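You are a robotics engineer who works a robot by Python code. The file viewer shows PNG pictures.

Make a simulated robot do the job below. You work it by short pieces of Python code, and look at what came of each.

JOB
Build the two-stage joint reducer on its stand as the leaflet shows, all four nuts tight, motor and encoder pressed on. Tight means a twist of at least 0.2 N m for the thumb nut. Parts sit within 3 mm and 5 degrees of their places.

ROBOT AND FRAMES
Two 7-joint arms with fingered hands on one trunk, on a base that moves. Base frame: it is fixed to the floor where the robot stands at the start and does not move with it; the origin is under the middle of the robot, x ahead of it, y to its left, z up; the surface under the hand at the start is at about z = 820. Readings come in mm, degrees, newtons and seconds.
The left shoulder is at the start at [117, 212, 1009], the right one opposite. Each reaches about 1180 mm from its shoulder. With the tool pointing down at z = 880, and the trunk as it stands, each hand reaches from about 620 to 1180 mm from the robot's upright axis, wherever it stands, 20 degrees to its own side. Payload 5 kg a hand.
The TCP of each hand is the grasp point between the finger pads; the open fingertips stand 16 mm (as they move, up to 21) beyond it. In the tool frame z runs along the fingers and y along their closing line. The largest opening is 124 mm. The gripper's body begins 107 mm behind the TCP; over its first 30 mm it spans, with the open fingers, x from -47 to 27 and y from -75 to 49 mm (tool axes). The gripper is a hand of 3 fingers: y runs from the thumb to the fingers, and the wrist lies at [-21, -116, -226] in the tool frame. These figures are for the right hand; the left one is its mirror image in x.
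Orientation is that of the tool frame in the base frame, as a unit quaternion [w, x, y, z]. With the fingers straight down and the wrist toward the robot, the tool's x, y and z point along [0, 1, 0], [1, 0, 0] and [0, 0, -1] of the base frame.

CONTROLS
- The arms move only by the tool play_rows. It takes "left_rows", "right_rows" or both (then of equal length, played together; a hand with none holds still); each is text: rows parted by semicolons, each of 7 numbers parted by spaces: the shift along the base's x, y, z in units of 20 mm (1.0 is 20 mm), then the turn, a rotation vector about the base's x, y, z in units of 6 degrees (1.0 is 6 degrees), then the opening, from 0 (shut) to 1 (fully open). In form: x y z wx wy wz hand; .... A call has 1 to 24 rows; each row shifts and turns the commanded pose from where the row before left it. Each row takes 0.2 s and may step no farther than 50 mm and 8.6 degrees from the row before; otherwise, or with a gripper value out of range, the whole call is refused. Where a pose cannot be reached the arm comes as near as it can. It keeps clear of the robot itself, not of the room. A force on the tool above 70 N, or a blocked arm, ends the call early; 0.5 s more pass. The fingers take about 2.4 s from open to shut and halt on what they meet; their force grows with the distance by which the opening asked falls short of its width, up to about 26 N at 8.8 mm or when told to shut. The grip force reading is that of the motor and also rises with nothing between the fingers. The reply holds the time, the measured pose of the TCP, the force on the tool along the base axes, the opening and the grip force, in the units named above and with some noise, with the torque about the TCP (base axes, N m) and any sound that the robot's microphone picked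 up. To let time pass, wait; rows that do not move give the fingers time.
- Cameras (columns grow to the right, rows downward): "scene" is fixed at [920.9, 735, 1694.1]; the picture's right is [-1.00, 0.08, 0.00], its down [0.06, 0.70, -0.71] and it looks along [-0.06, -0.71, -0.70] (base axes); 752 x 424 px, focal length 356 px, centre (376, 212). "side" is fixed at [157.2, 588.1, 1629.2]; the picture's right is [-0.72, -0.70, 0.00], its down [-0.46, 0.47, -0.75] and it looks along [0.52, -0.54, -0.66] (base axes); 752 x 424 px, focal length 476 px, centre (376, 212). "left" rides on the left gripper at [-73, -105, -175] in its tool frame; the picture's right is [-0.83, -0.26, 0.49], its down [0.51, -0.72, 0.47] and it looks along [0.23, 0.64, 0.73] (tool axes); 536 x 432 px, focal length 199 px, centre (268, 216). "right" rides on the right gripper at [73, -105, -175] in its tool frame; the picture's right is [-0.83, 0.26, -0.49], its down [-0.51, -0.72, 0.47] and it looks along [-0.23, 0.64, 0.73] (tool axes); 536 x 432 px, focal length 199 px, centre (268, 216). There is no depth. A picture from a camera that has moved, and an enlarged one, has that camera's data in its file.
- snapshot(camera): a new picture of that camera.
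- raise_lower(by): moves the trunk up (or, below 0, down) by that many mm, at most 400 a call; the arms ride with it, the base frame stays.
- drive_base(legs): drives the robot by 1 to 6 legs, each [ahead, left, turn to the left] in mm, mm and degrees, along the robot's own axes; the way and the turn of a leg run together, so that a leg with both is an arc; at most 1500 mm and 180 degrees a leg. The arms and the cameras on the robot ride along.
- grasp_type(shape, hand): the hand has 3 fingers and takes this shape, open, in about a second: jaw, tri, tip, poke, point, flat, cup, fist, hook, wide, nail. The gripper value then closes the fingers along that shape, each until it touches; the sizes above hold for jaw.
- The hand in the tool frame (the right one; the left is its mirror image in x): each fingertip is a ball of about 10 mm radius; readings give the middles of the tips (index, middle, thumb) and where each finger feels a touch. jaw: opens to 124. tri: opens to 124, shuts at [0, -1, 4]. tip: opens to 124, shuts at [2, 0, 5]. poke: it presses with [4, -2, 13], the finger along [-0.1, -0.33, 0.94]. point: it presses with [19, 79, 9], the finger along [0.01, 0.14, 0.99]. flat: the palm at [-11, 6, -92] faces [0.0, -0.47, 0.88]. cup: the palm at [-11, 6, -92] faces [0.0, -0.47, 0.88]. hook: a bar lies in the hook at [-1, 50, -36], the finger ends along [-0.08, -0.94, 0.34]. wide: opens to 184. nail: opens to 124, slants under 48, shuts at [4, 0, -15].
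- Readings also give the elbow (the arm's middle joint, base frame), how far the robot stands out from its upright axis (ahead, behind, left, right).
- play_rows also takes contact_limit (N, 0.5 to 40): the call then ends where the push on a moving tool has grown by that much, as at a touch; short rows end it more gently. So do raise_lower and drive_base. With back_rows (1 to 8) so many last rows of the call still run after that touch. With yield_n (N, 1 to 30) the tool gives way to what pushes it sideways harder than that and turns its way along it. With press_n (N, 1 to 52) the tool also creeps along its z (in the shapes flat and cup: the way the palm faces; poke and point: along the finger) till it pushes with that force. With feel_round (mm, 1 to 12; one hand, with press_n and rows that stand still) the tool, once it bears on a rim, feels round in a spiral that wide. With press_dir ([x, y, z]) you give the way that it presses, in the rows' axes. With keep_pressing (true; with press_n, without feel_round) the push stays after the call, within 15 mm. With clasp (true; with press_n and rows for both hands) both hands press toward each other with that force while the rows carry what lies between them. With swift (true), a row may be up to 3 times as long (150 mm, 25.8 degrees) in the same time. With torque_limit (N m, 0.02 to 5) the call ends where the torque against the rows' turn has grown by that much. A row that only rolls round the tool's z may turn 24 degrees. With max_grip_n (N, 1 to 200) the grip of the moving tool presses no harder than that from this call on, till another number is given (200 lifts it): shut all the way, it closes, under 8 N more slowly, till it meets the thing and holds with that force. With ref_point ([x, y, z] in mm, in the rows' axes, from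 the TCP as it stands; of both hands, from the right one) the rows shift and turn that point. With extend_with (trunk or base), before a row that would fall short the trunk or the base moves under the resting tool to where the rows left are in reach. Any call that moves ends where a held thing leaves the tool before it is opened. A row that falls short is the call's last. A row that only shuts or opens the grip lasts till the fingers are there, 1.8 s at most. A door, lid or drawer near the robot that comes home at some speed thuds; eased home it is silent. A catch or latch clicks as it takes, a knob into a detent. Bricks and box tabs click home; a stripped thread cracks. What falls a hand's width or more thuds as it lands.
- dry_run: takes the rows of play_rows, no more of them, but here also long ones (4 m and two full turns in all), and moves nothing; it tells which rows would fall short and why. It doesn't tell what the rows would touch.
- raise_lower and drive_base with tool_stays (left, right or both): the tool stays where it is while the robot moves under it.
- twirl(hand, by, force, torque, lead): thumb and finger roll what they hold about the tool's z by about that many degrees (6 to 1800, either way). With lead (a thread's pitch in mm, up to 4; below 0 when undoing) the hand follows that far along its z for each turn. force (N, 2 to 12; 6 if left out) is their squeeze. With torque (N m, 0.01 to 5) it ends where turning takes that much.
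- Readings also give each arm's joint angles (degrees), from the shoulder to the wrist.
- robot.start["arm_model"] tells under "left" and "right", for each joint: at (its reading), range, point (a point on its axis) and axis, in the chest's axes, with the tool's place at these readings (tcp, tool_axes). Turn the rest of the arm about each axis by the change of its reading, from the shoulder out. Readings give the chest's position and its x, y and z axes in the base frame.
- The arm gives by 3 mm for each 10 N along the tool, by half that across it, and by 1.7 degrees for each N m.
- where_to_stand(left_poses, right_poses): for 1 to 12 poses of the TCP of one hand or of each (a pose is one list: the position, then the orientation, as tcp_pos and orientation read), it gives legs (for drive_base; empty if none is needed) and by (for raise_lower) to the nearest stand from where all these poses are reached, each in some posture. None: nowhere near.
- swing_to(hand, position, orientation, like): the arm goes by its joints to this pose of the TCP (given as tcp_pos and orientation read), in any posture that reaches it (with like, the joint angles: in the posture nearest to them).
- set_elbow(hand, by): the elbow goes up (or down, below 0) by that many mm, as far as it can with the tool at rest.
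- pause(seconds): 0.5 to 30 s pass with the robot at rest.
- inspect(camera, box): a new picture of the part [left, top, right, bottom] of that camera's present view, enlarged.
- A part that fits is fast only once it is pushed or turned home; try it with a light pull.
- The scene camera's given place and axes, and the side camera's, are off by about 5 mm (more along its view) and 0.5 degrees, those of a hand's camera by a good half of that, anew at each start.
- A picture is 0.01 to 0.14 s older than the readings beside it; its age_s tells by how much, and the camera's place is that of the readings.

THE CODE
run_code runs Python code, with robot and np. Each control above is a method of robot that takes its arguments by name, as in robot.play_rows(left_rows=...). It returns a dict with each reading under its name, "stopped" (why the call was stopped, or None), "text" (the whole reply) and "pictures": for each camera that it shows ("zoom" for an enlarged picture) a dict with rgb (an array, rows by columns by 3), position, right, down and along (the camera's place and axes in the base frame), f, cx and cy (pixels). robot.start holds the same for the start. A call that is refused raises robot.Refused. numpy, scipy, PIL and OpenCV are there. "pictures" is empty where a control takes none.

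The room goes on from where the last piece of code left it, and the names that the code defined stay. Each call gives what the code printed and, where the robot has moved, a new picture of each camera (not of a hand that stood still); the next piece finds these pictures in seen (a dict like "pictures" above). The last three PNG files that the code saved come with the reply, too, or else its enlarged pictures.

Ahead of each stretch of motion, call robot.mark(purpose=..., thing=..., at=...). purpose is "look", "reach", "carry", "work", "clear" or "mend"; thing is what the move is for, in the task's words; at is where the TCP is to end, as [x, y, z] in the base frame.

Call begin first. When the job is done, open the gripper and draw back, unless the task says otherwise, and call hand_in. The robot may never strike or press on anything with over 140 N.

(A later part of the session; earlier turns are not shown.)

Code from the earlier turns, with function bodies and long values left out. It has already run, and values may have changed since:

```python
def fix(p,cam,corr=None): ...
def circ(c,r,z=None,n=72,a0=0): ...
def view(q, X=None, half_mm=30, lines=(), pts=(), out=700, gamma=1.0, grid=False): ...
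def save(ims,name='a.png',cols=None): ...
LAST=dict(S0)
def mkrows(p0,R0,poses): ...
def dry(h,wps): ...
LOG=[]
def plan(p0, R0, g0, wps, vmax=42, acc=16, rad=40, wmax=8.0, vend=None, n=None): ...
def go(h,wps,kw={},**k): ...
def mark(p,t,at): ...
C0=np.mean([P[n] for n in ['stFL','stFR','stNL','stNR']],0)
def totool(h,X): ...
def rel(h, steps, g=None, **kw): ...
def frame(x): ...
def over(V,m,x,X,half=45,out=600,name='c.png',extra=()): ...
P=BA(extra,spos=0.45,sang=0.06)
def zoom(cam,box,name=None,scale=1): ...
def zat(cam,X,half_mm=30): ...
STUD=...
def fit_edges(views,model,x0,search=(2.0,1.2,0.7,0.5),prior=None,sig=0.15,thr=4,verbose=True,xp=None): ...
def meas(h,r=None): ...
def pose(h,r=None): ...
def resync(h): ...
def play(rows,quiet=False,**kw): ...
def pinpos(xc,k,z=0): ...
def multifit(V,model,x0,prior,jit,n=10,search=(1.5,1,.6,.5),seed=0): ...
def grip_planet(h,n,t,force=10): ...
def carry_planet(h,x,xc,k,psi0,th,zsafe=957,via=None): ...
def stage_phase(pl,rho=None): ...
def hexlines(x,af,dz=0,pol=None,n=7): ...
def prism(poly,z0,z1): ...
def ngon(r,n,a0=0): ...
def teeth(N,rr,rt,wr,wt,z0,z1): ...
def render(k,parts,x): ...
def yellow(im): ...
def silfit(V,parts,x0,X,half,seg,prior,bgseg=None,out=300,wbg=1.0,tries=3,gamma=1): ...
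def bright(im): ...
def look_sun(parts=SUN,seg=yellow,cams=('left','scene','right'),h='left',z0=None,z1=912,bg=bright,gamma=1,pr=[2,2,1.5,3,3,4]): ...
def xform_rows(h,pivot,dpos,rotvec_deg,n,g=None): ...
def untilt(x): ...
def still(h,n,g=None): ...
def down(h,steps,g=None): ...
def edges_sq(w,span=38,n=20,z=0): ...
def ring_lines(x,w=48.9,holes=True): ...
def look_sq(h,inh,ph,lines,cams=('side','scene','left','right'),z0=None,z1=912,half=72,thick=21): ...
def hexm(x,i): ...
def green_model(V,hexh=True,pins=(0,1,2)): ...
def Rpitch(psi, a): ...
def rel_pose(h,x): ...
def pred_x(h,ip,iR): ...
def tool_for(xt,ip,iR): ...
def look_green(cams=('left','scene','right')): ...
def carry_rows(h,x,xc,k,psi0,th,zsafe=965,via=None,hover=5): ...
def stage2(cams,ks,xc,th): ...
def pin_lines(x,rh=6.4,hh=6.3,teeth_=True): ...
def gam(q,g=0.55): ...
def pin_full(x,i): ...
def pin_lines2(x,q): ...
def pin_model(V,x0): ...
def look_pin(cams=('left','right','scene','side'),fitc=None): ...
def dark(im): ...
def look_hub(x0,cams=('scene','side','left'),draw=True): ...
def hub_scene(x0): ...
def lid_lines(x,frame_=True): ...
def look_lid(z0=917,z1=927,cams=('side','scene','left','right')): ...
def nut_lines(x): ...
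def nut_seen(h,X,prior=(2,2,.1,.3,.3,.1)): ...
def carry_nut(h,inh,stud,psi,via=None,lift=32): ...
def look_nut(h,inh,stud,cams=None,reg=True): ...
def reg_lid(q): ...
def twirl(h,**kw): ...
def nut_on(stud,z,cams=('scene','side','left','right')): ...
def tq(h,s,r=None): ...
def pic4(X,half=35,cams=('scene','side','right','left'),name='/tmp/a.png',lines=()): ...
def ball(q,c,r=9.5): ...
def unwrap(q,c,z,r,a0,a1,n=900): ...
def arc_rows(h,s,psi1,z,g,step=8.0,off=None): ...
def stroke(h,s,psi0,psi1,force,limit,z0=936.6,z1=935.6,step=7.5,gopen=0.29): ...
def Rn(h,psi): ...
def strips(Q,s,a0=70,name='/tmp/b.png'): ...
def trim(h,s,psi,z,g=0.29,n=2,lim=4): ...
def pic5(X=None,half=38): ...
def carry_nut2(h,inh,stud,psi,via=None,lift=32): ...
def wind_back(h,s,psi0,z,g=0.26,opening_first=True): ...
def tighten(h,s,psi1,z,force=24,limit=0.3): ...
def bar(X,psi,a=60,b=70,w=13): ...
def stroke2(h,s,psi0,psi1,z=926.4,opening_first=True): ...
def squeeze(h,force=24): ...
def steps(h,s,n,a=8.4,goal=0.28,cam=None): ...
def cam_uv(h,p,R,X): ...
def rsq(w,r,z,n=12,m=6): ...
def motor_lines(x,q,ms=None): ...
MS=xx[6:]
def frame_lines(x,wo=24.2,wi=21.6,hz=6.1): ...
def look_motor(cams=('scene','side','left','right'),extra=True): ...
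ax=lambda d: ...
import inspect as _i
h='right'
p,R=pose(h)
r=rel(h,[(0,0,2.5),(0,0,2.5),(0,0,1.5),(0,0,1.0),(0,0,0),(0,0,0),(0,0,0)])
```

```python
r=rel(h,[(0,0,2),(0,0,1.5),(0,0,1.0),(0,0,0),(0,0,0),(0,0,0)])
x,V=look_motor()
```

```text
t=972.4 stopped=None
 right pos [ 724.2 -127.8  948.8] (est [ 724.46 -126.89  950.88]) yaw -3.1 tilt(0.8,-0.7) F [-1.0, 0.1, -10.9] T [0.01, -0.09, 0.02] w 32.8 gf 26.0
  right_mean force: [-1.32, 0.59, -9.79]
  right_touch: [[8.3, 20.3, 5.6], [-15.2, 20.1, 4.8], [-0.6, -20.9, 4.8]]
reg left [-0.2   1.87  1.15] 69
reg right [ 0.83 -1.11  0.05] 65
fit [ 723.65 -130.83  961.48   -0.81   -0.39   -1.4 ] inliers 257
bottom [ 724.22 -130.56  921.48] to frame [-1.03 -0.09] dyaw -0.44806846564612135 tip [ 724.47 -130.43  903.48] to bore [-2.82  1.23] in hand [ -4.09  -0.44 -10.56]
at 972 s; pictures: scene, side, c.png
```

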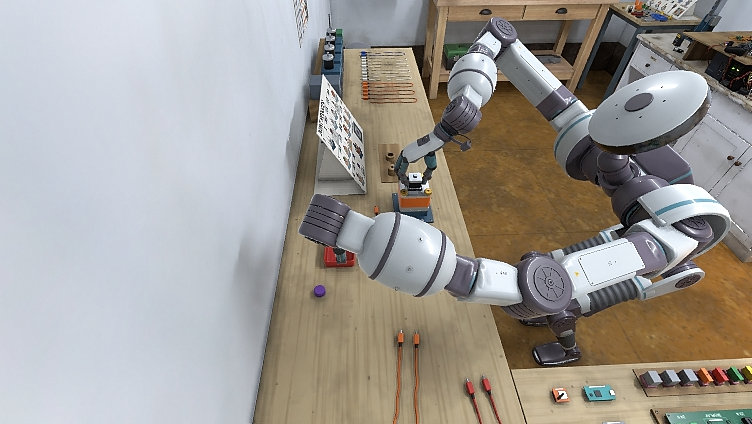

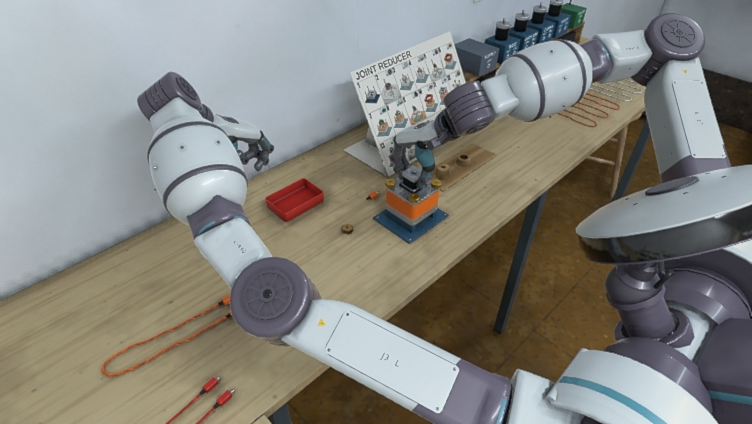

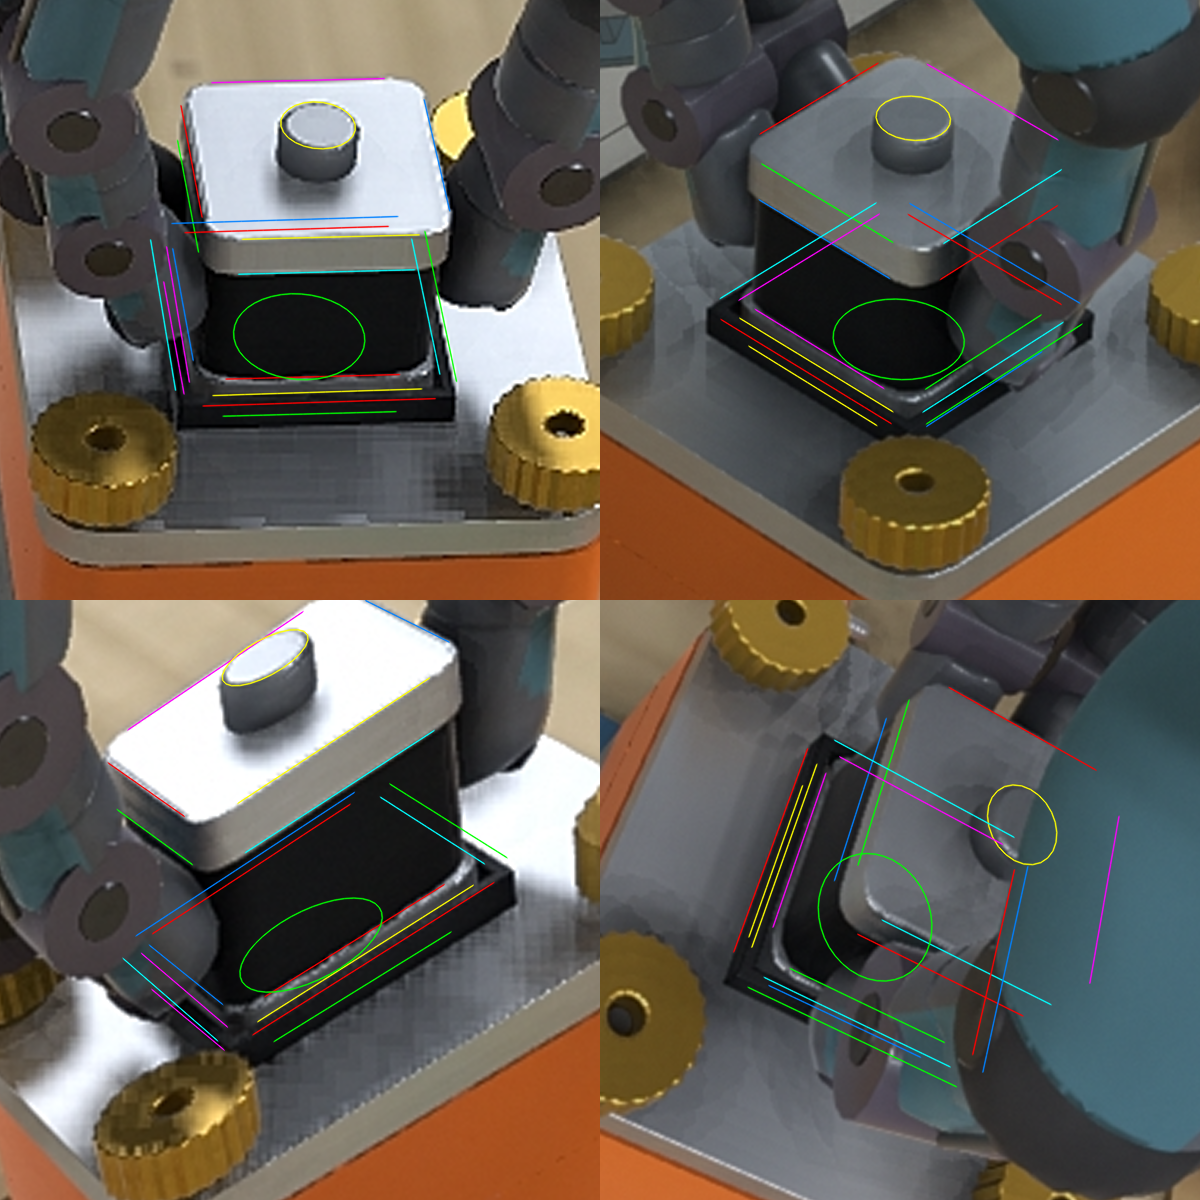

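```python
XM=x.copy()
print(STUD,P['enc'],MS)
Xe=np.r_[P['enc'][:2],830]
V=[zat(c,Xe,35) for c in ('scene','side','left','right')]
save([view(q,Xe,30,[],out=600) for q in V],'/tmp/a.png',2)
q=zoom('side',[350,28,490,175])
from PIL import Image
Image.fromarray(q['rgb']).save('/tmp/b.png')
s=robot.snapshot(camera='left')['pictures']['left']; Image.fromarray(s['rgb']).save('/tmp/d.png')
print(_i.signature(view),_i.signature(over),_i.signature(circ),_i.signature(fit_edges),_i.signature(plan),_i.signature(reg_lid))
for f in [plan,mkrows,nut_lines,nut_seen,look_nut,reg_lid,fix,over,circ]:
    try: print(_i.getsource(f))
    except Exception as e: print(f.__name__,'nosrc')
```

```text
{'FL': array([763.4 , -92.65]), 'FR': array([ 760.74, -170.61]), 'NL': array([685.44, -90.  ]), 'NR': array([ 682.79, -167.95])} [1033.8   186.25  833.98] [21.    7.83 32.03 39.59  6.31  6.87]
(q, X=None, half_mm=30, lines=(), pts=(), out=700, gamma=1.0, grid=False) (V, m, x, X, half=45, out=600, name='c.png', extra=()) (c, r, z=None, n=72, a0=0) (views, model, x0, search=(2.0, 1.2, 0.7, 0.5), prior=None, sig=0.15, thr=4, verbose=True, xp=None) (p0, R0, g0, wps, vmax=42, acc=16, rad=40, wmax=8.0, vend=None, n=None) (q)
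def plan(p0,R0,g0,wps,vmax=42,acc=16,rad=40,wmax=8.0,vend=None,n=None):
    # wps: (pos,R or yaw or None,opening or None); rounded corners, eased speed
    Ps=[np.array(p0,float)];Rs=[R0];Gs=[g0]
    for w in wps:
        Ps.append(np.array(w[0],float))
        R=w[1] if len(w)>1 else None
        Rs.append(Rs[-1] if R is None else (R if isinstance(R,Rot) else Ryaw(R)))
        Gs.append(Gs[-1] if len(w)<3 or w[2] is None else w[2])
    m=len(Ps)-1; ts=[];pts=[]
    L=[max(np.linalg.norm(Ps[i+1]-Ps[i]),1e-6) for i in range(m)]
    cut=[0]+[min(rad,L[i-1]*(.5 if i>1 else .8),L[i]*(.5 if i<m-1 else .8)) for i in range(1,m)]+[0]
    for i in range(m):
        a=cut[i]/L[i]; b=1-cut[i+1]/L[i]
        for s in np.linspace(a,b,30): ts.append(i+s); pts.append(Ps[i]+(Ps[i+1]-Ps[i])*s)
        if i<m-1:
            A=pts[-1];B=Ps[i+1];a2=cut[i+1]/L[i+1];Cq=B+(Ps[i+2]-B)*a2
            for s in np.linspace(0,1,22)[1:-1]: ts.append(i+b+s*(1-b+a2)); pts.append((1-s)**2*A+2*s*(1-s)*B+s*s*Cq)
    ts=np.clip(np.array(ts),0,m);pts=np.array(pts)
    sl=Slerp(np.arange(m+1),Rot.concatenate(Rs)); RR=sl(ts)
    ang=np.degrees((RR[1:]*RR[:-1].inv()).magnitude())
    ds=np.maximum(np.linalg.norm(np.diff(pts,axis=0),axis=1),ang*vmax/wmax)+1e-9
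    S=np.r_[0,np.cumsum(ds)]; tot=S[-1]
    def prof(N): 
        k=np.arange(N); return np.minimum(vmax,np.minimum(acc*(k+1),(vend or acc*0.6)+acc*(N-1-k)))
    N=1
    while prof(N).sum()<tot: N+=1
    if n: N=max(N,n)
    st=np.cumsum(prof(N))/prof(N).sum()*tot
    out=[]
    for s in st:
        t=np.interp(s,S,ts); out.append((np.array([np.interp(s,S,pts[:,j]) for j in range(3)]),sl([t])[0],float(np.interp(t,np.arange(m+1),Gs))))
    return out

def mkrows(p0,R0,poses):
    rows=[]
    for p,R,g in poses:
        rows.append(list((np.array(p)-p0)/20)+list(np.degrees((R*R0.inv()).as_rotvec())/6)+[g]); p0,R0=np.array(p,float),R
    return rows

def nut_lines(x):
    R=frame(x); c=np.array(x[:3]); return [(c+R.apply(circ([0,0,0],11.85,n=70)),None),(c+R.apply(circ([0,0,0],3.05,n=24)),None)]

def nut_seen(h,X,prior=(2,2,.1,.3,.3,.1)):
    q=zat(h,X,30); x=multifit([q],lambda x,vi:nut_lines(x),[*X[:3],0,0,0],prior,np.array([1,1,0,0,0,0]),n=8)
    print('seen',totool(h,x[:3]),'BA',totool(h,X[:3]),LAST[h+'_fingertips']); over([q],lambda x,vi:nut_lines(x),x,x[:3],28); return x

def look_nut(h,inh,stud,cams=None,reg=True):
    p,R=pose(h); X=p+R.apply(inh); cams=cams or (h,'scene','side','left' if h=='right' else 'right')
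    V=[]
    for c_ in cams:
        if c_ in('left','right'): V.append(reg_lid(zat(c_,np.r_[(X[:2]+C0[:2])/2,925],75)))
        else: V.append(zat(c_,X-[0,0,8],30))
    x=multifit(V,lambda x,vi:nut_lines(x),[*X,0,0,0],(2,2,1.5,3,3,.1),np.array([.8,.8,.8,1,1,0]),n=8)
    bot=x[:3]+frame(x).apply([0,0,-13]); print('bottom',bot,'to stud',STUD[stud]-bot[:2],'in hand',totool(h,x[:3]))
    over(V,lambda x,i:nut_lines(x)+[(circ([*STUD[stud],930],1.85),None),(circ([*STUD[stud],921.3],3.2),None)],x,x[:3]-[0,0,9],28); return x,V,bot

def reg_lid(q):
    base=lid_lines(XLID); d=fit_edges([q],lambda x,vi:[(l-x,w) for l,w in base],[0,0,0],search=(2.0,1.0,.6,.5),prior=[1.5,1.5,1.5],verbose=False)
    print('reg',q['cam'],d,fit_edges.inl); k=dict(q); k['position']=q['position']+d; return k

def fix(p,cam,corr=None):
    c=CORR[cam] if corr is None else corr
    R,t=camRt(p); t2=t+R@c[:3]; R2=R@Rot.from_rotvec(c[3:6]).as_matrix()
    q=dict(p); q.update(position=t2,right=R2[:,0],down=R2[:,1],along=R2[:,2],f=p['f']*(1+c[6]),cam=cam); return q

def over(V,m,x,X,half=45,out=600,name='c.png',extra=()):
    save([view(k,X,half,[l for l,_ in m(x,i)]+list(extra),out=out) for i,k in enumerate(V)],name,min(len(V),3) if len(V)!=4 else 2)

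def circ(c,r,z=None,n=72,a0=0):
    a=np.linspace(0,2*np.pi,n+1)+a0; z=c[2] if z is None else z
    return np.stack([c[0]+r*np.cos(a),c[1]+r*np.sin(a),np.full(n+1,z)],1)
at 972 s; pictures: a.png, b.png, d.png
```

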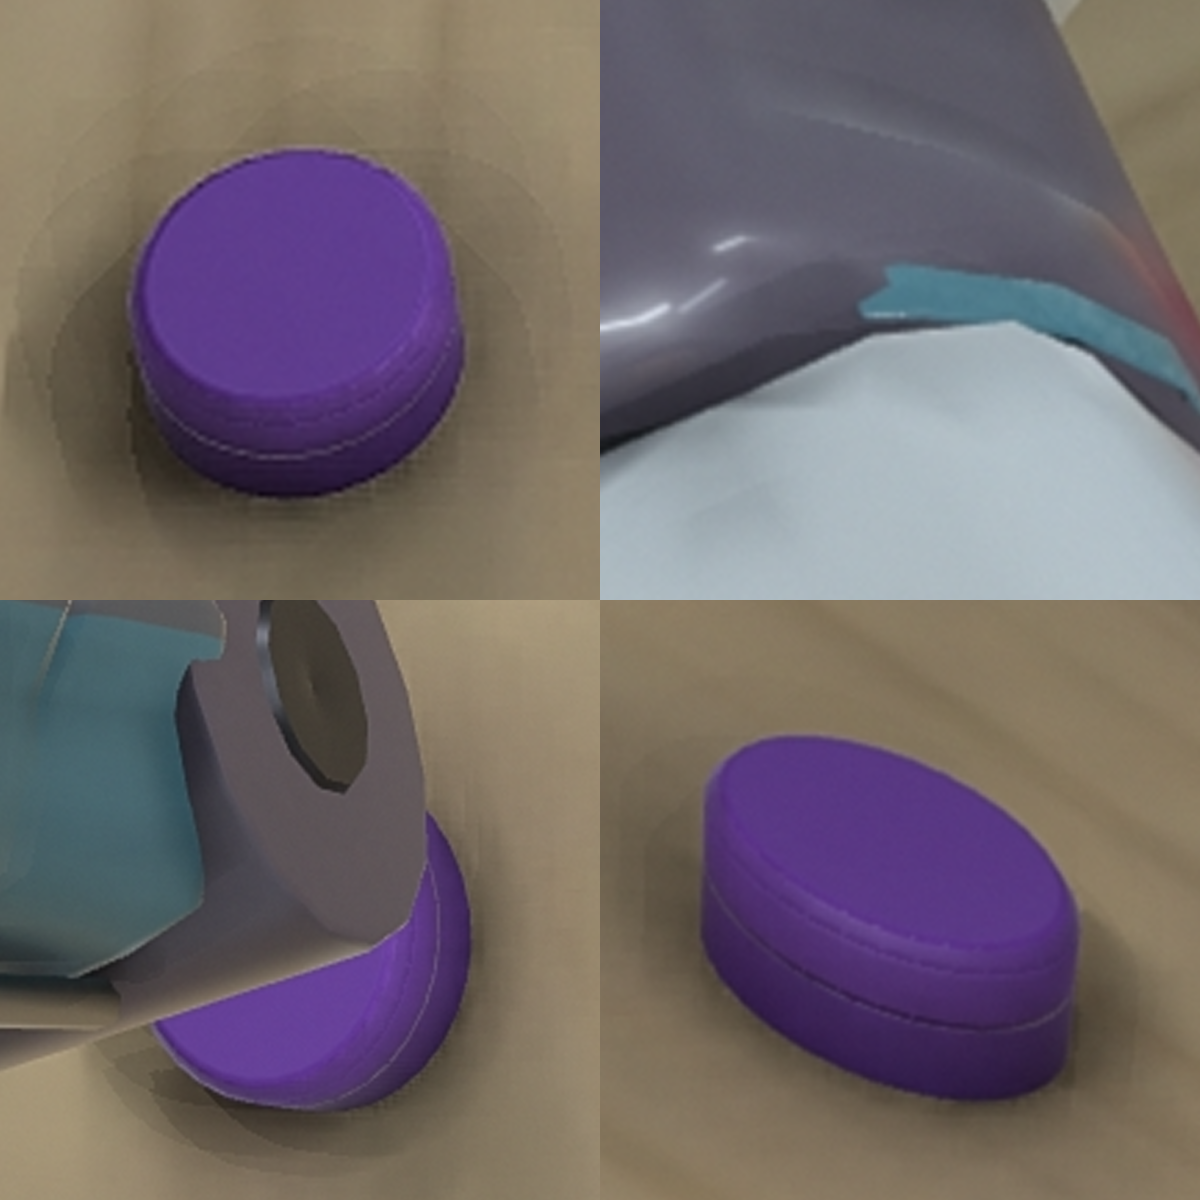

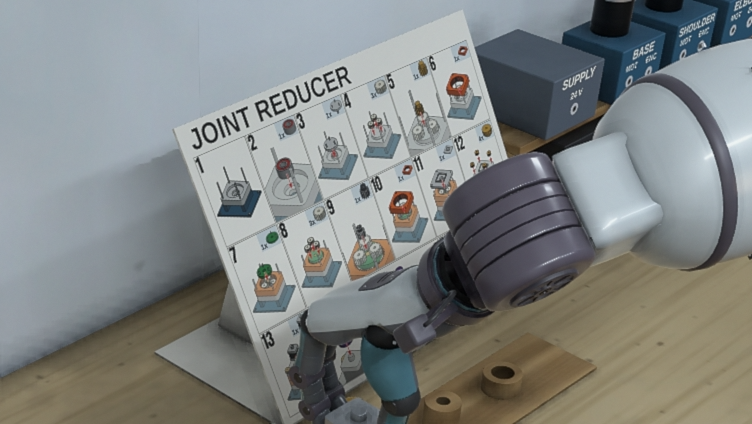

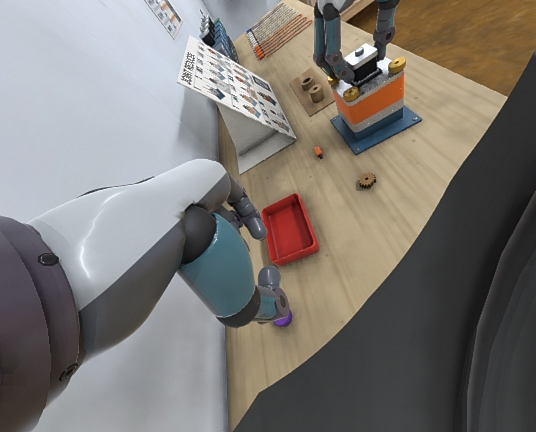

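```python
def enc_lines(x,q,es=None):
    es=ES if es is None else es
    r,hh,zs,c1=es
    R=frame(x); c=np.array(x[:3]); cam=R.inv().apply(q['position']-c); a0=np.arctan2(cam[1],cam[0]); d=np.hypot(cam[0],cam[1]); L=[]
    ta=np.arccos(min(r/d,1)); el=np.arctan2(cam[2],d)
    def arc(rr,z,a1,a2,n): a=np.linspace(a1,a2,n)+a0; return c+R.apply(np.c_[rr*np.cos(a),rr*np.sin(a),np.full(n,z)])
    # far top outline (rounded edge)
    a=np.linspace(ta+.05,2*np.pi-ta-.05,34); pts=[]
    for t in a:
        b=np.arctan2(-np.cos(t)*np.cos(el),np.sin(el))
        pts.append([(r-c1+c1*np.cos(b))*np.cos(t+a0),(r-c1+c1*np.cos(b))*np.sin(t+a0),-c1+c1*np.sin(b)])
    L.append((c+R.apply(np.array(pts)),None))
    L.append((arc(r,-zs,-ta+.15,ta-.15,30),None))
    L.append((arc(r,-hh,-ta+.1,ta-.1,30),None))
    for s in(1,-1): L.append((c+R.apply(np.c_[np.full(8,r*np.cos(a0+s*ta)),np.full(8,r*np.sin(a0+s*ta)),-np.linspace(c1+1,hh-1,8)]),None))
    return L
ES=np.array([15.5,16,8.5,2.0])
VV=[V[0],V[3],V[2]]
y=multifit(VV[:2],lambda y,vi:enc_lines(np.r_[y[:3],0,0,0],VV[vi],y[3:]),np.r_[P['enc'][:2],835,ES],(3,3,3,1,2,2,1),np.array([.8,.8,.8,.3,.3,.3,.3]),n=10)
over(VV,lambda y,vi:enc_lines(np.r_[y[:3],0,0,0],VV[vi],y[3:]),y,y[:3]-[0,0,8],28)
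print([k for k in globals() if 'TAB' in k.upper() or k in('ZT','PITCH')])
```

```text
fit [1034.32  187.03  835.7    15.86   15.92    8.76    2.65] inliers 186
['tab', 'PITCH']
at 972 s; pictures: c.png
```

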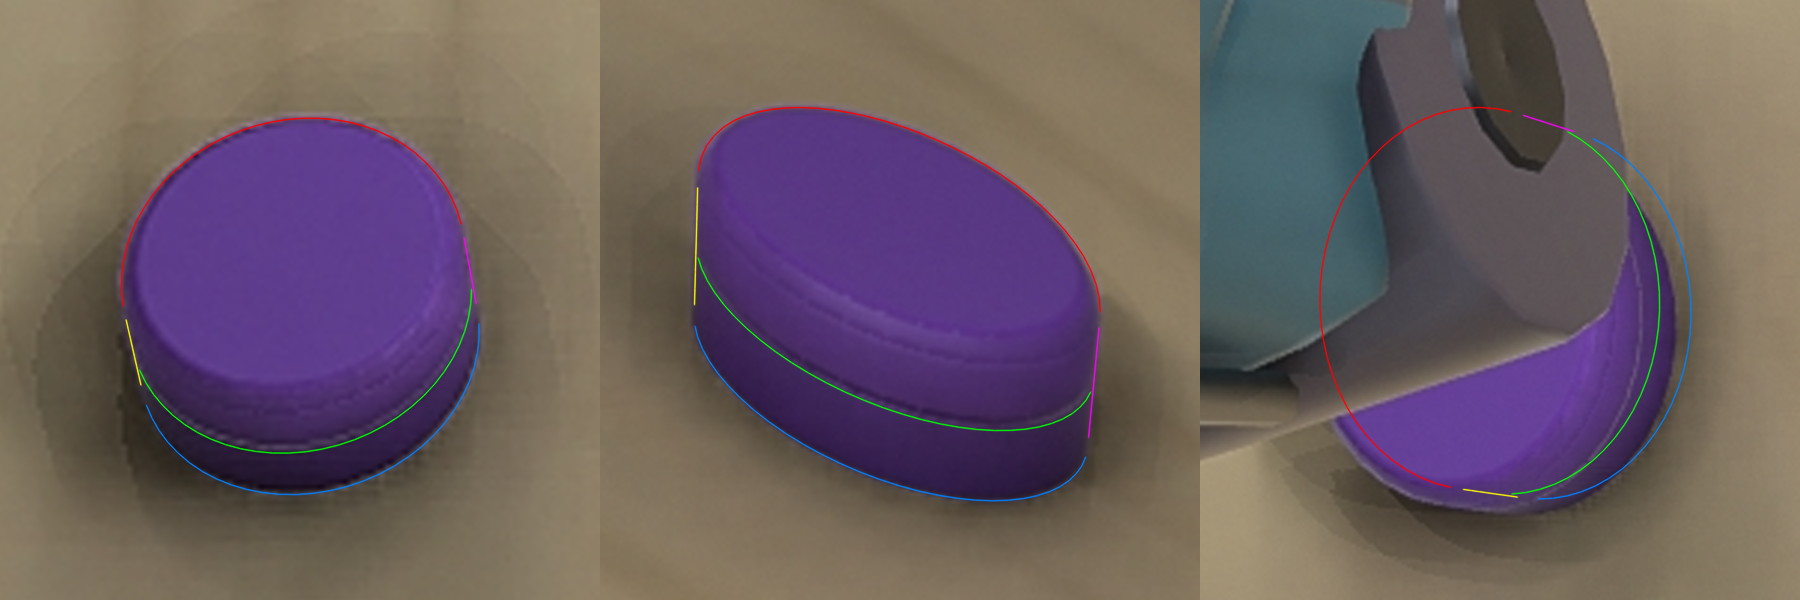

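```python
ES=np.array([15.9,16,8.4,2.6]); XE=np.r_[y[:3],0,0,0]
seenw=set()
for r_ in LOG:
    for hh in('left','right'):
        if r_.get(hh+'_shape')=='nail' and hh+'_fingertips' in r_:
            k=(hh,round(r_[hh+'_grip_width']))
            if k not in seenw: seenw.add(k); print(hh,r_['time_s'],r_[hh+'_grip_width'],r_[hh+'_finger_force'],r_[hh+'_fingertips'],r_.get(hh+'_touch'))
for yw in(-85,-75,-65):
    print(yw,dry('left',[((1034,187,880),yw),((1034,187,826),yw),((1034,187,900),yw),((900,60,1010),-60),((724,-131,1000),-40),((724,-131,968),-40)])[:400])
print(dry('right',[((724,-127,1000),-3),((705,-440,985),28)])[:300])
```

```text
left 149.9 124.1 0.0 [[0.0, 71.0, 2.7], [12.9, -5.0, -55.6], [-0.7, -72.0, 1.3]] None
left 151.2 63.5 2.8 [[-0.4, 40.6, -0.8], [13.2, -4.9, -55.8], [-0.9, -43.3, -2.9]] None
left 152.3 51.3 5.9 [[-3.1, 33.7, -11.8], [12.8, -5.0, -56.6], [-2.7, -35.9, -13.0]] None
left 155.6 49.4 0.0 [[-3.5, 35.3, -14.2], [12.8, -5.0, -56.6], [-1.6, -35.6, -15.2]] None
left 157.1 49.6 0.1 [[-2.1, 33.6, -12.5], [12.8, -5.0, -56.6], [-1.6, -35.6, -15.2]] [[-8.3, 30.3, -1.8], None, None]
left 158.4 66.4 0.1 [[0.1, 44.3, 0.9], [12.8, -5.0, -56.6], [-0.2, -46.0, 1.0]] None
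right 637.7 111.6 0.0 [[0.1, 69.6, 3.6], [-13.2, -4.0, -56.8], [-0.7, -73.4, 1.5]] None
right 640.3 34.1 0.0 [[3.4, 25.5, -15.0], [-13.2, -4.0, -56.8], [2.7, -27.7, -17.0]] None
right 642.1 33.2 0.0 [[3.2, 26.4, -15.2], [-13.2, -4.0, -56.8], [3.1, -28.1, -15.7]] None
right 644.7 16.1 14.9 [[5.6, 18.1, -14.6], [-12.7, -2.7, -67.5], [3.1, -21.7, -16.0]] [[3.4, 12.4, -7.5], None, [1.2, -12.9, -5.8]]
right 645.6 15.0 16.1 [[5.6, 17.3, -14.4], [-12.6, -3.4, -70.6], [1.5, -20.9, -15.8]] [[-0.9, 10.2, -5.5], None, [-0.6, -13.8, -5.8]]
right 646.8 14.5 15.7 [[7.1, 17.4, -12.6], [-12.6, -3.4, -70.6], [-0.4, -20.1, -16.1]] [[3.2, 11.1, -5.5], None, [1.6, -14.3, -6.7]]
right 683.9 21.7 0.1 [[11.1, 19.6, -12.4], [-12.7, -4.1, -62.0], [-2.7, -23.2, -16.4]] None
right 684.4 23.7 0.0 [[4.1, 20.7, -13.7], [-12.8, -4.8, -57.1], [3.1, -22.4, -15.4]] [None, None, [2.6, -14.3, -9.9]]
right 714.7 30.7 0.0 [[4.5, 25.6, -14.0], [-12.7, -4.4, -56.6], [2.6, -27.0, -15.7]] None
right 719.4 12.9 23.7 [[4.9, 15.9, -12.9], [-12.5, -3.0, -70.5], [1.5, -22.3, -15.4]] [[2.7, 8.9, -5.7], None, [4.7, -15.5, -5.9]]
right 735.0 31.5 0.1 [[3.8, 26.2, -15.1], [-12.2, -4.0, -56.4], [2.8, -27.1, -16.0]] None
left 754.4 114.5 0.1 [[0.1, 67.8, 3.3], [13.3, -4.5, -57.2], [-0.1, -70.6, 1.7]] None
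left 757.4 34.5 0.0 [[-2.9, 27.0, -14.8], [13.3, -4.5, -57.2], [-3.1, -27.9, -16.9]] None
left 758.3 32.9 0.0 [[-4.5, 26.0, -14.7], [13.3, -4.5, -57.2], [-1.7, -27.2, -16.8]] None
left 760.4 16.1 9.8 [[-4.9, 17.4, -14.4], [12.8, -5.0, -69.3], [-2.0, -22.8, -16.6]] [[-1.8, 9.7, -6.7], None, [-1.5, -13.9, -6.8]]
left 764.2 14.7 9.8 [[-5.3, 16.7, -13.0], [12.7, -3.2, -70.5], [-1.8, -20.8, -16.6]] [[-2.4, 10.1, -6.6], None, [-2.2, -14.3, -6.5]]
left 803.5 24.3 0.1 [[-6.1, 22.4, -13.5], [12.5, -2.4, -61.7], [-3.5, -24.4, -17.4]] None
left 839.8 23.3 0.1 [[-5.3, 19.9, -13.4], [13.1, -3.9, -58.9], [-3.7, -25.0, -17.2]] None
left 841.4 31.9 0.0 [[-4.2, 25.9, -13.7], [13.6, -4.7, -56.8], [-2.8, -27.2, -17.1]] None
left 843.5 13.0 23.9 [[-9.4, 14.9, -13.2], [13.0, -3.9, -67.6], [-3.1, -22.0, -15.5]] [[-9.6, 9.9, -5.7], None, [-3.5, -15.2, -6.1]]
left 846.5 12.2 24.0 [[-9.4, 14.9, -13.2], [12.6, -1.5, -70.6], [-6.6, -22.2, -15.4]] [[-3.5, 8.4, -4.5], None, [-2.8, -15.0, -5.7]]
left 853.7 14.4 24.0 [[-5.0, 14.9, -13.6], [12.1, -3.2, -70.7], [-5.6, -21.8, -17.1]] [[-4.0, 8.5, -7.9], None, [-5.1, -15.2, -8.9]]
left 858.5 35.3 0.0 [[-4.1, 27.2, -15.1], [12.4, -5.2, -58.1], [-3.2, -29.6, -15.8]] None
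left 864.6 17.3 5.1 [[-5.6, 17.2, -14.3], [13.6, -4.2, -62.7], [-3.0, -21.3, -17.4]] [[-3.9, 9.3, -9.3], None, [-1.7, -15.5, -8.2]]
left 938.8 25.5 0.1 [[-5.1, 21.9, -14.4], [12.5, -4.5, -60.2], [-4.8, -24.2, -16.8]] None
left 940.3 31.3 0.1 [[-3.8, 25.7, -13.9], [12.4, -3.8, -57.8], [-2.7, -26.9, -16.2]] None
-85 left hand would fall short: row 1, 2, 3, 5, 6 (row 1: the arm is stretched; short by 34.0 mm and 0.0 degrees; the last pose is in reach with the trunk moved by 50.0 mm; with extend_with the robot looks for a place from which the rows are in reach)
left fingertips at the last pose, as now bent (base frame): [[742.0, -152.0, 981.0], [730.0, -119.0, 1025.0], [701.0, -116.0, 984.0]]
-75 left hand would fall short: row 5, 6 (row 5: the arm would meet the other arm; short by 31.0 mm and 2.0 degrees; the last pose is in reach with the trunk moved by 50.0 mm; with extend_with the robot looks for a place from which the rows are in reach)
left fingertips at the last pose, as now bent (base frame): [[742.0, -152.0, 981.0], [730.0, -119.0, 1025.0], [701.0, -116.0, 984.0]]
-65 left hand would fall short: row 5, 6 (row 5: the arm would meet the other arm; short by 29.0 mm and 2.0 degrees; the last pose is in reach with the trunk moved by 50.0 mm; with extend_with the robot looks for a place from which the rows are in reach)
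left fingertips at the last pose, as now bent (base frame): [[742.0, -152.0, 981.0], [730.0, -119.0, 1025.0], [701.0, -116.0, 984.0]]
every row is in reach
right fingertips at the last pose, as now bent (base frame): [[724.0, -420.0, 980.0], [736.0, -440.0, 980.0], [679.0, -453.0, 981.0]]
at 972 s; pictures: scene, side
```

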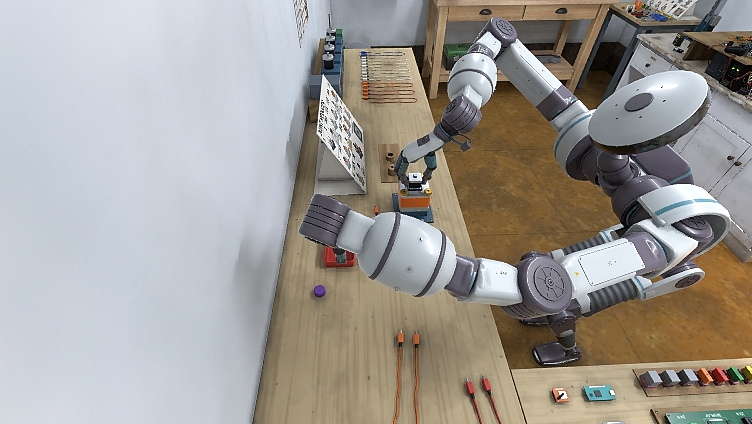

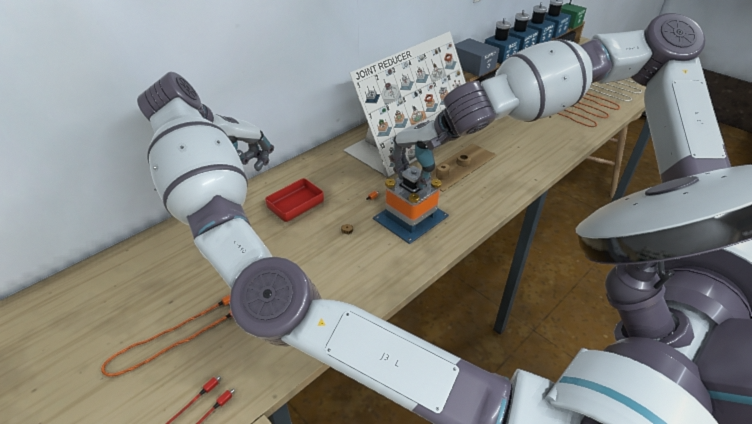

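```python
h='right'
mark('clear','motor',(705,-440,990))
r=play({h:[[0,0,-3/20,0,0,0,0.0],[0,0,0,0,0,0,0.5]]})
if not r['stopped']:
    resync(h); p,R=pose(h)
    r=go(h,[(p+[0,0,55],None,0.5),((705,-440,990),28,0.5)],rad=30)
V=[reg_lid(zat(c_,np.r_[XM[:2],940],85)) if c_ in('left','right') else zat(c_,XM[:3]-[0,0,25],55) for c_ in ('scene','side','left','right')]
x=multifit(V,lambda y,vi:motor_lines(y,V[vi]),XM,(2,2,2,2,2,2),np.array([.8,.8,.8,.5,.5,.5]),n=6)
over(V,lambda y,vi:motor_lines(y,V[vi]),x,x[:3]-[0,0,22],52); XM=x.copy(); print('stub top',x[:3]+frame(x).apply([0,0,MS[5]]))
```

```text
t=974.1 stopped=None
 right pos [ 725.8 -127.   947.9] (est [ 724.93 -126.93  947.89]) yaw -3.2 tilt(0.6,-0.4) F [-1.0, -0.7, 0.7] T [0.0, -0.01, 0.0] w 60.2 gf 0.0
t=976.8 stopped=None
 right pos [ 703.  -437.1  989.4] (est [ 704.3  -438.99  989.79]) yaw 27.6 tilt(0.4,0.4) F [-0.1, 0.3, -1.0] T [0.0, 0.01, -0.01] w 60.0 gf 0.0
reg left [ 0.84 -0.93 -0.35] 64
reg right [-1.79 -2.96  2.64] 63
fit [ 723.4  -131.    961.42   -0.21   -0.2    -1.68] inliers 355
stub top [ 723.37 -131.03  968.29]
at 977 s; pictures: scene, right, side, c.png
```

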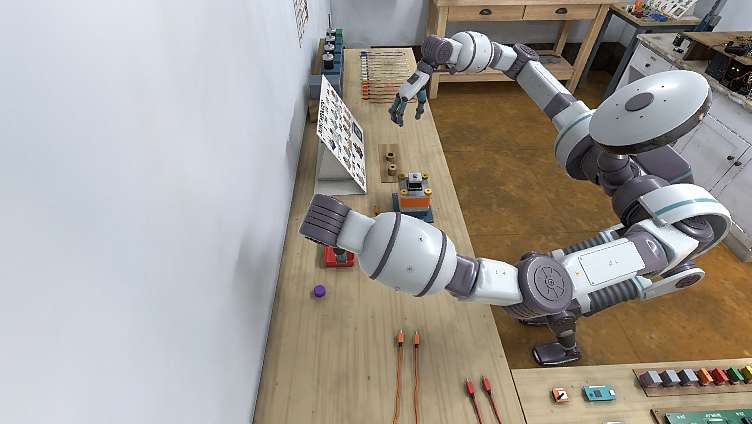

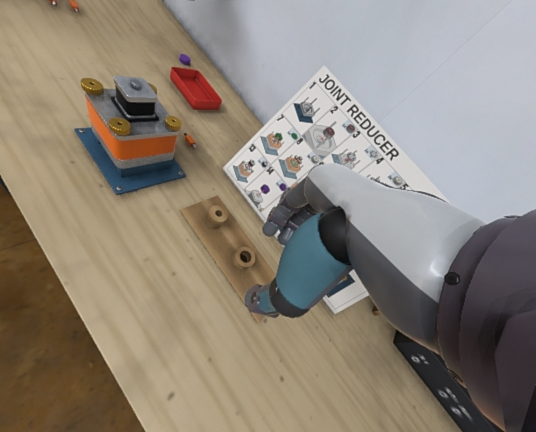

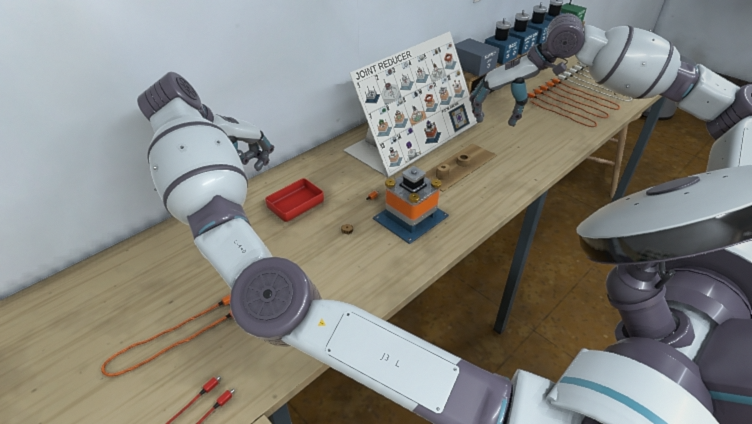

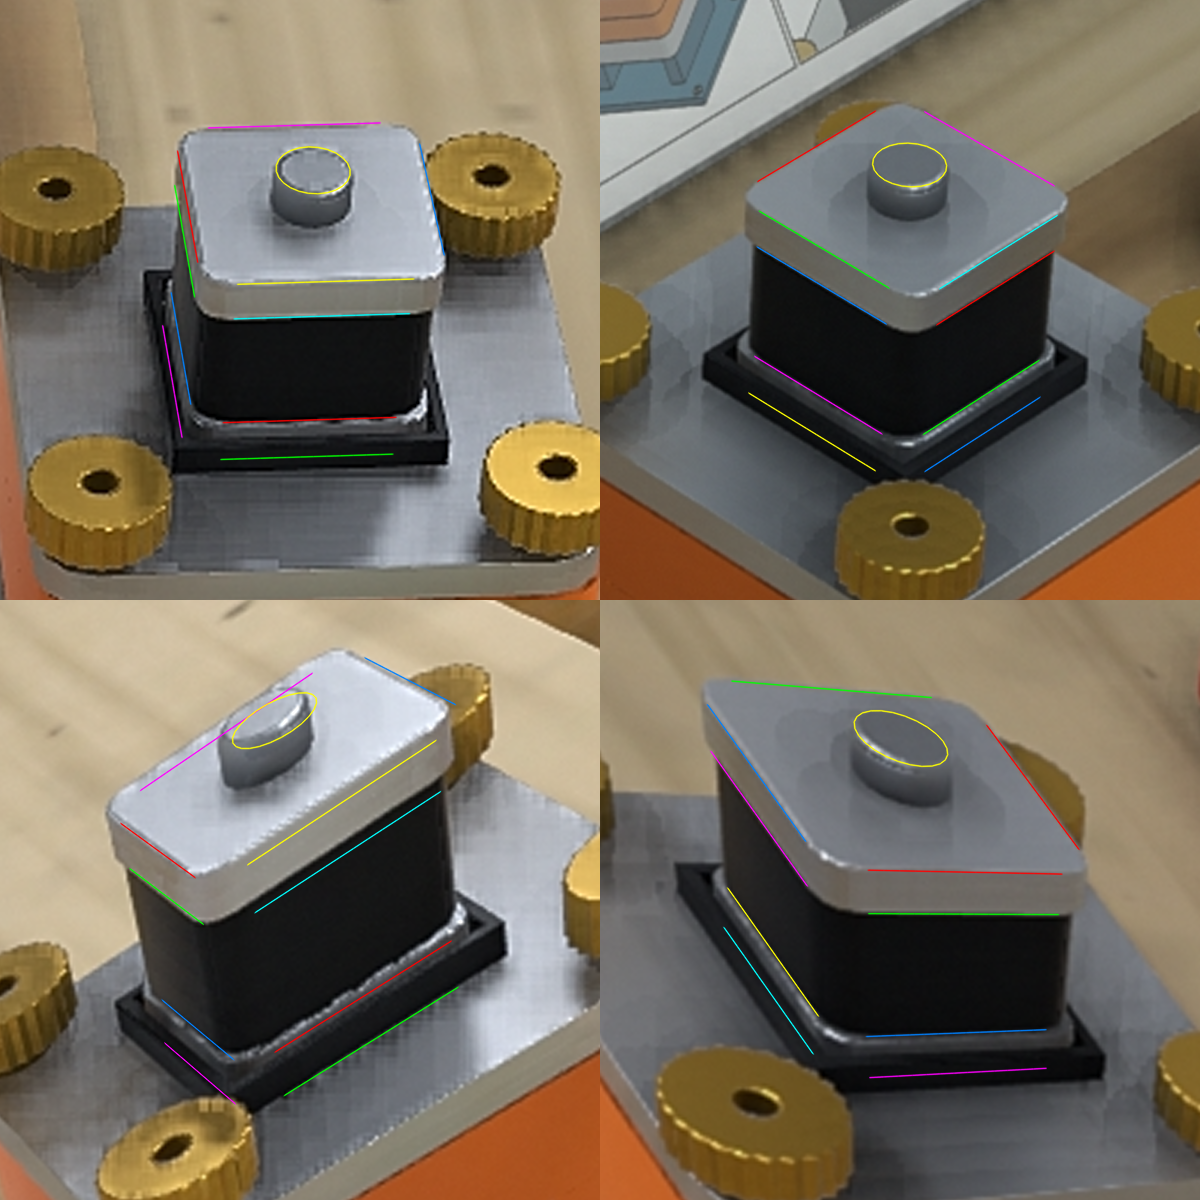

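```python
q=zoom('side',[380,105,480,175]); Image.fromarray(q['rgb']).resize((1504,848),Image.LANCZOS).save('/tmp/a.png')
q=zoom('right',[215,140,310,217]); Image.fromarray(q['rgb']).resize((1072,864),Image.LANCZOS).save('/tmp/b.png')
for yw in(-30,-40,-47):
    print(yw,dry('left',[((1034,187,880),-65),((1034,187,826),-65),((1034,187,900),-65),((900,60,1000),-55),((724,-131,995),yw),((724,-131,966),yw)])[:200])
```

```text
-30 every row is in reach
left fingertips at the last pose, as now bent (base frame): [[746.0, -149.0, 979.0], [728.0, -119.0, 1023.0], [699.0, -120.0, 982.0]]
-40 every row is in reach
left fingertips at the last pose, as now bent (base frame): [[742.0, -152.0, 979.0], [730.0, -119.0, 1023.0], [701.0, -116.0, 982.0]]
-47 every row is in reach
left fingertips at the last pose, as now bent (base frame): [[740.0, -155.0, 979.0], [731.0, -120.0, 1023.0], [703.0, -113.0, 982.0]]
at 977 s; pictures: scene, side, a.png, b.png
```

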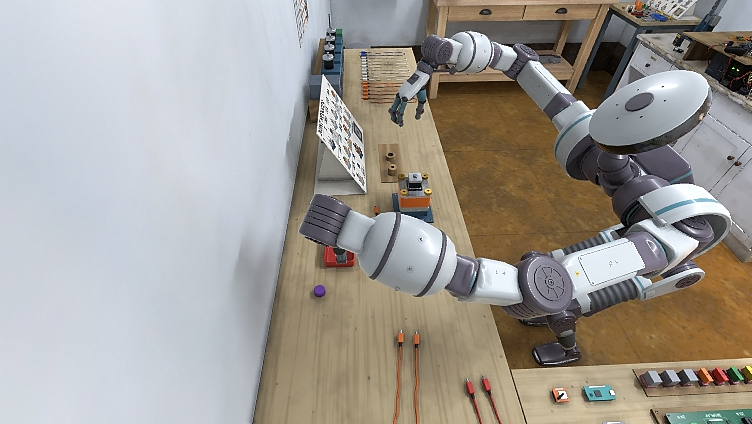

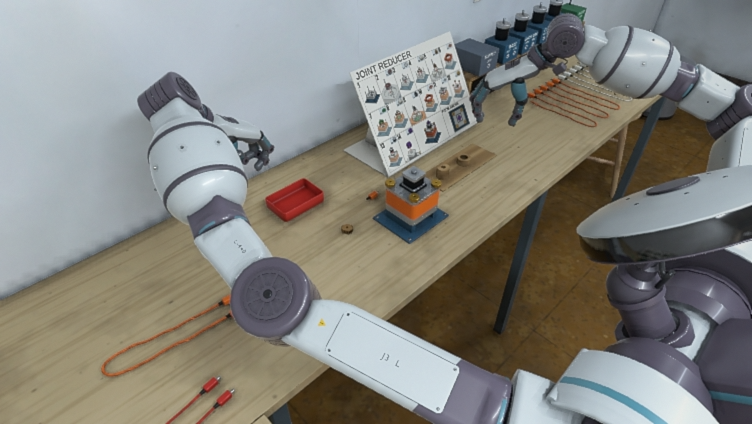

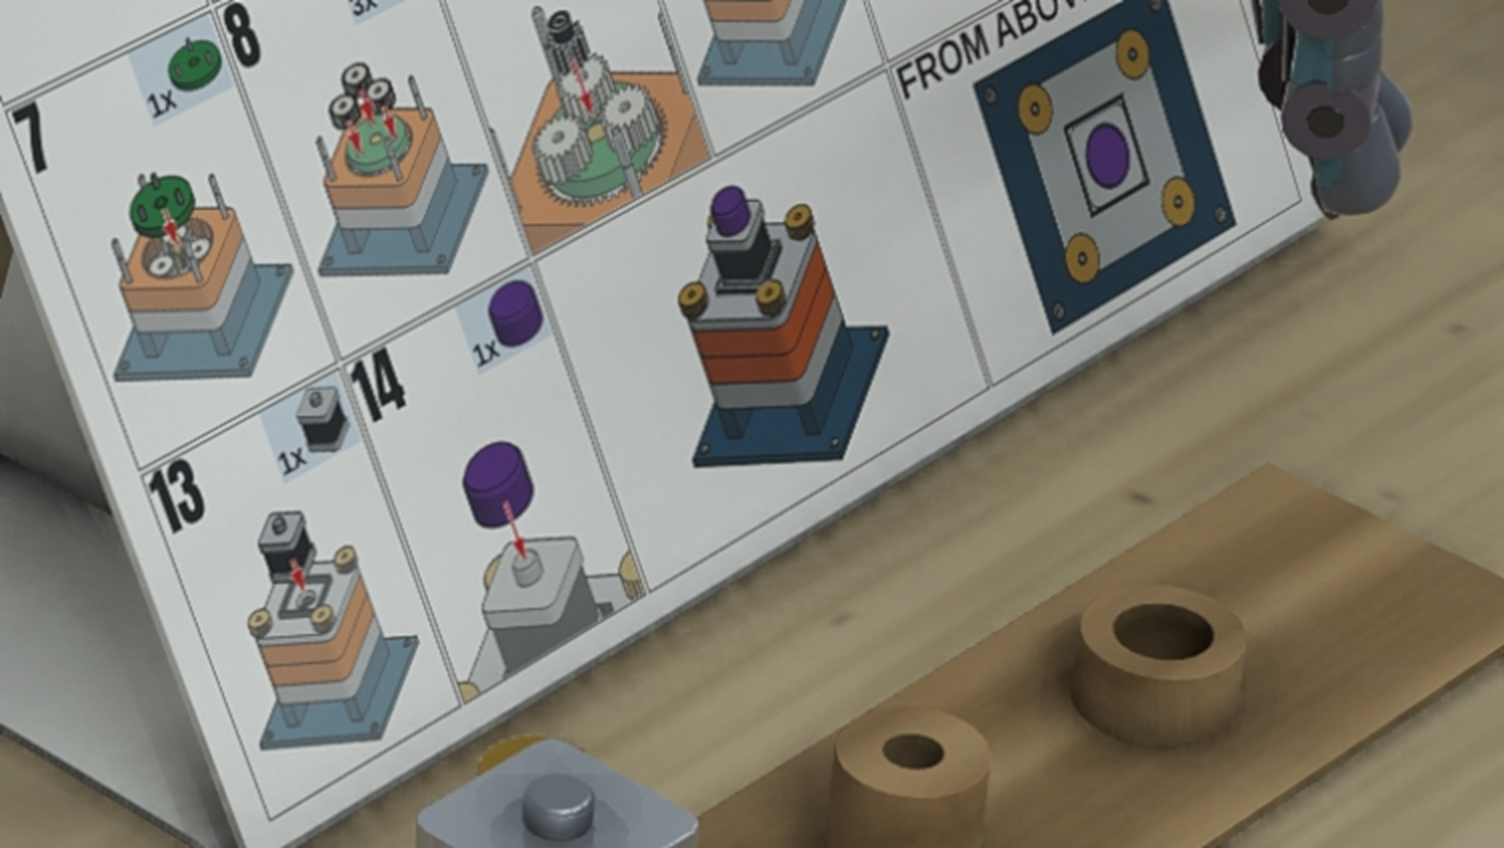

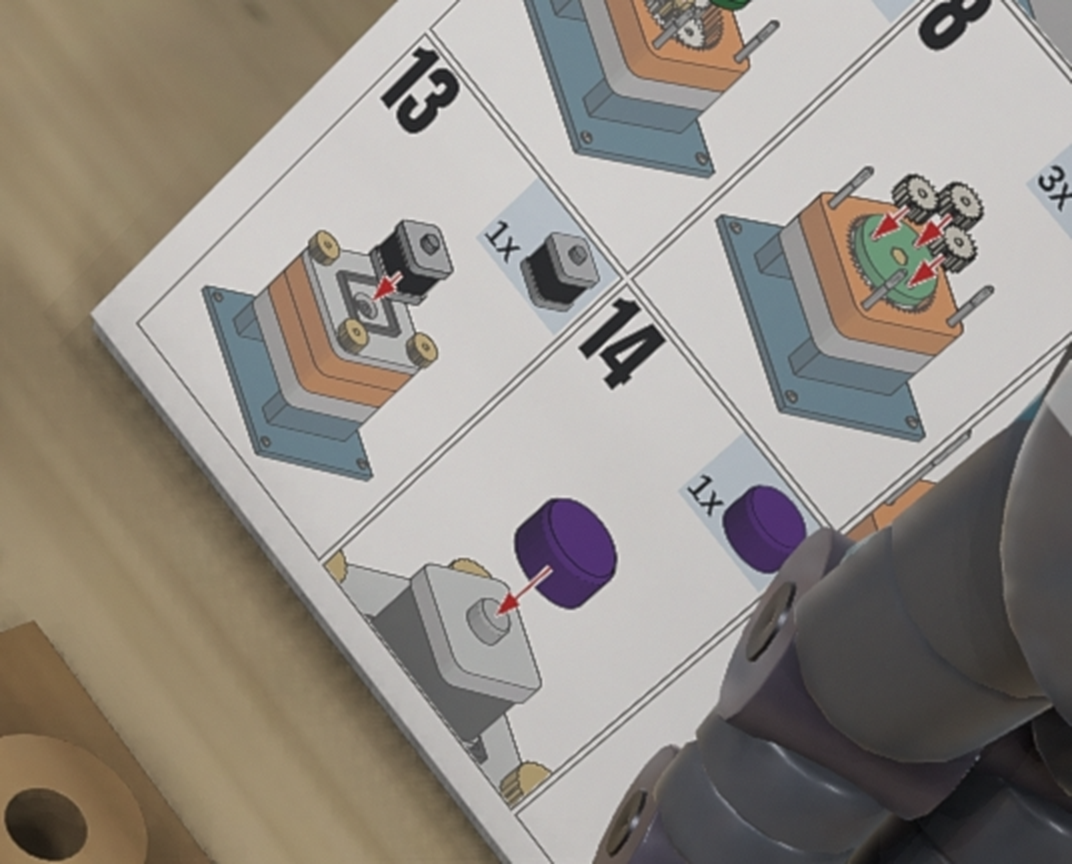

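```python
h='left'; psi=-65; inhE=np.array([-3.4,-1.6,-9.0])
Rg=Rn(h,psi); Xg=np.array([1034.6,186.9,835.7]); pg=Xg-Rg.apply(inhE); print(pg)
mark('reach','encoder',pg)
r=go(h,[(pg+[0,0,70],Rg,0.365),(pg+[0,0,17],Rg,0.365)],rad=45)
def look_enc(X,cams,prior=(3,3,.3,.1,.1,.1),half=30,reg=False,extra=()):
    V=[reg_lid(zat(c_,np.r_[(X[:2]+C0[:2])/2,945],85)) if (reg and c_ in('left','right')) else zat(c_,X[:3]-[0,0,8],34) for c_ in cams]
    x=multifit(V,lambda y,vi:enc_lines(y,V[vi]),np.r_[X[:3],0,0,0],prior,np.minimum(np.array(prior)*.35,1),n=8)
    print('in hand',totool(h,x[:3]),LAST[h+'_fingertips'])
    over(V,lambda y,vi:enc_lines(y,V[vi]),x,x[:3]-[0,0,8],half,extra=extra); return x,V
x1,V=look_enc(Xg,('scene',)); x2,V=look_enc(Xg,('left',)); x,V=look_enc(Xg,('left','scene','right','side'),half=40)
```

```text
[1038.49  186.6   826.76]
t=978.7 stopped=None
 left pos [1040.3  185.6  843.6] (est [1039.12  186.25  843.7 ]) yaw -65.0 tilt(0.5,-1.9) F [0.4, 0.0, -0.6] T [-0.02, 0.0, 0.05] w 44.6 gf 0.0
fit [1032.96  188.93  835.69    0.     -0.      0.  ] inliers 38
in hand [-4.43 -5.3   7.85] [[-3.0, 33.2, -13.9], [13.1, -3.7, -57.0], [-2.6, -33.0, -17.1]]
fit [1034.96  186.92  835.14    0.     -0.02   -0.  ] inliers 83
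in hand [-3.47 -2.65  8.49] [[-3.0, 33.2, -13.9], [13.1, -3.7, -57.0], [-2.6, -33.0, -17.1]]
fit [1034.44  187.16  835.52    0.01   -0.     -0.  ] inliers 136
in hand [-3.84 -3.08  8.09] [[-3.0, 33.2, -13.9], [13.1, -3.7, -57.0], [-2.6, -33.0, -17.1]]
at 979 s; pictures: scene, left, side, c.png
```

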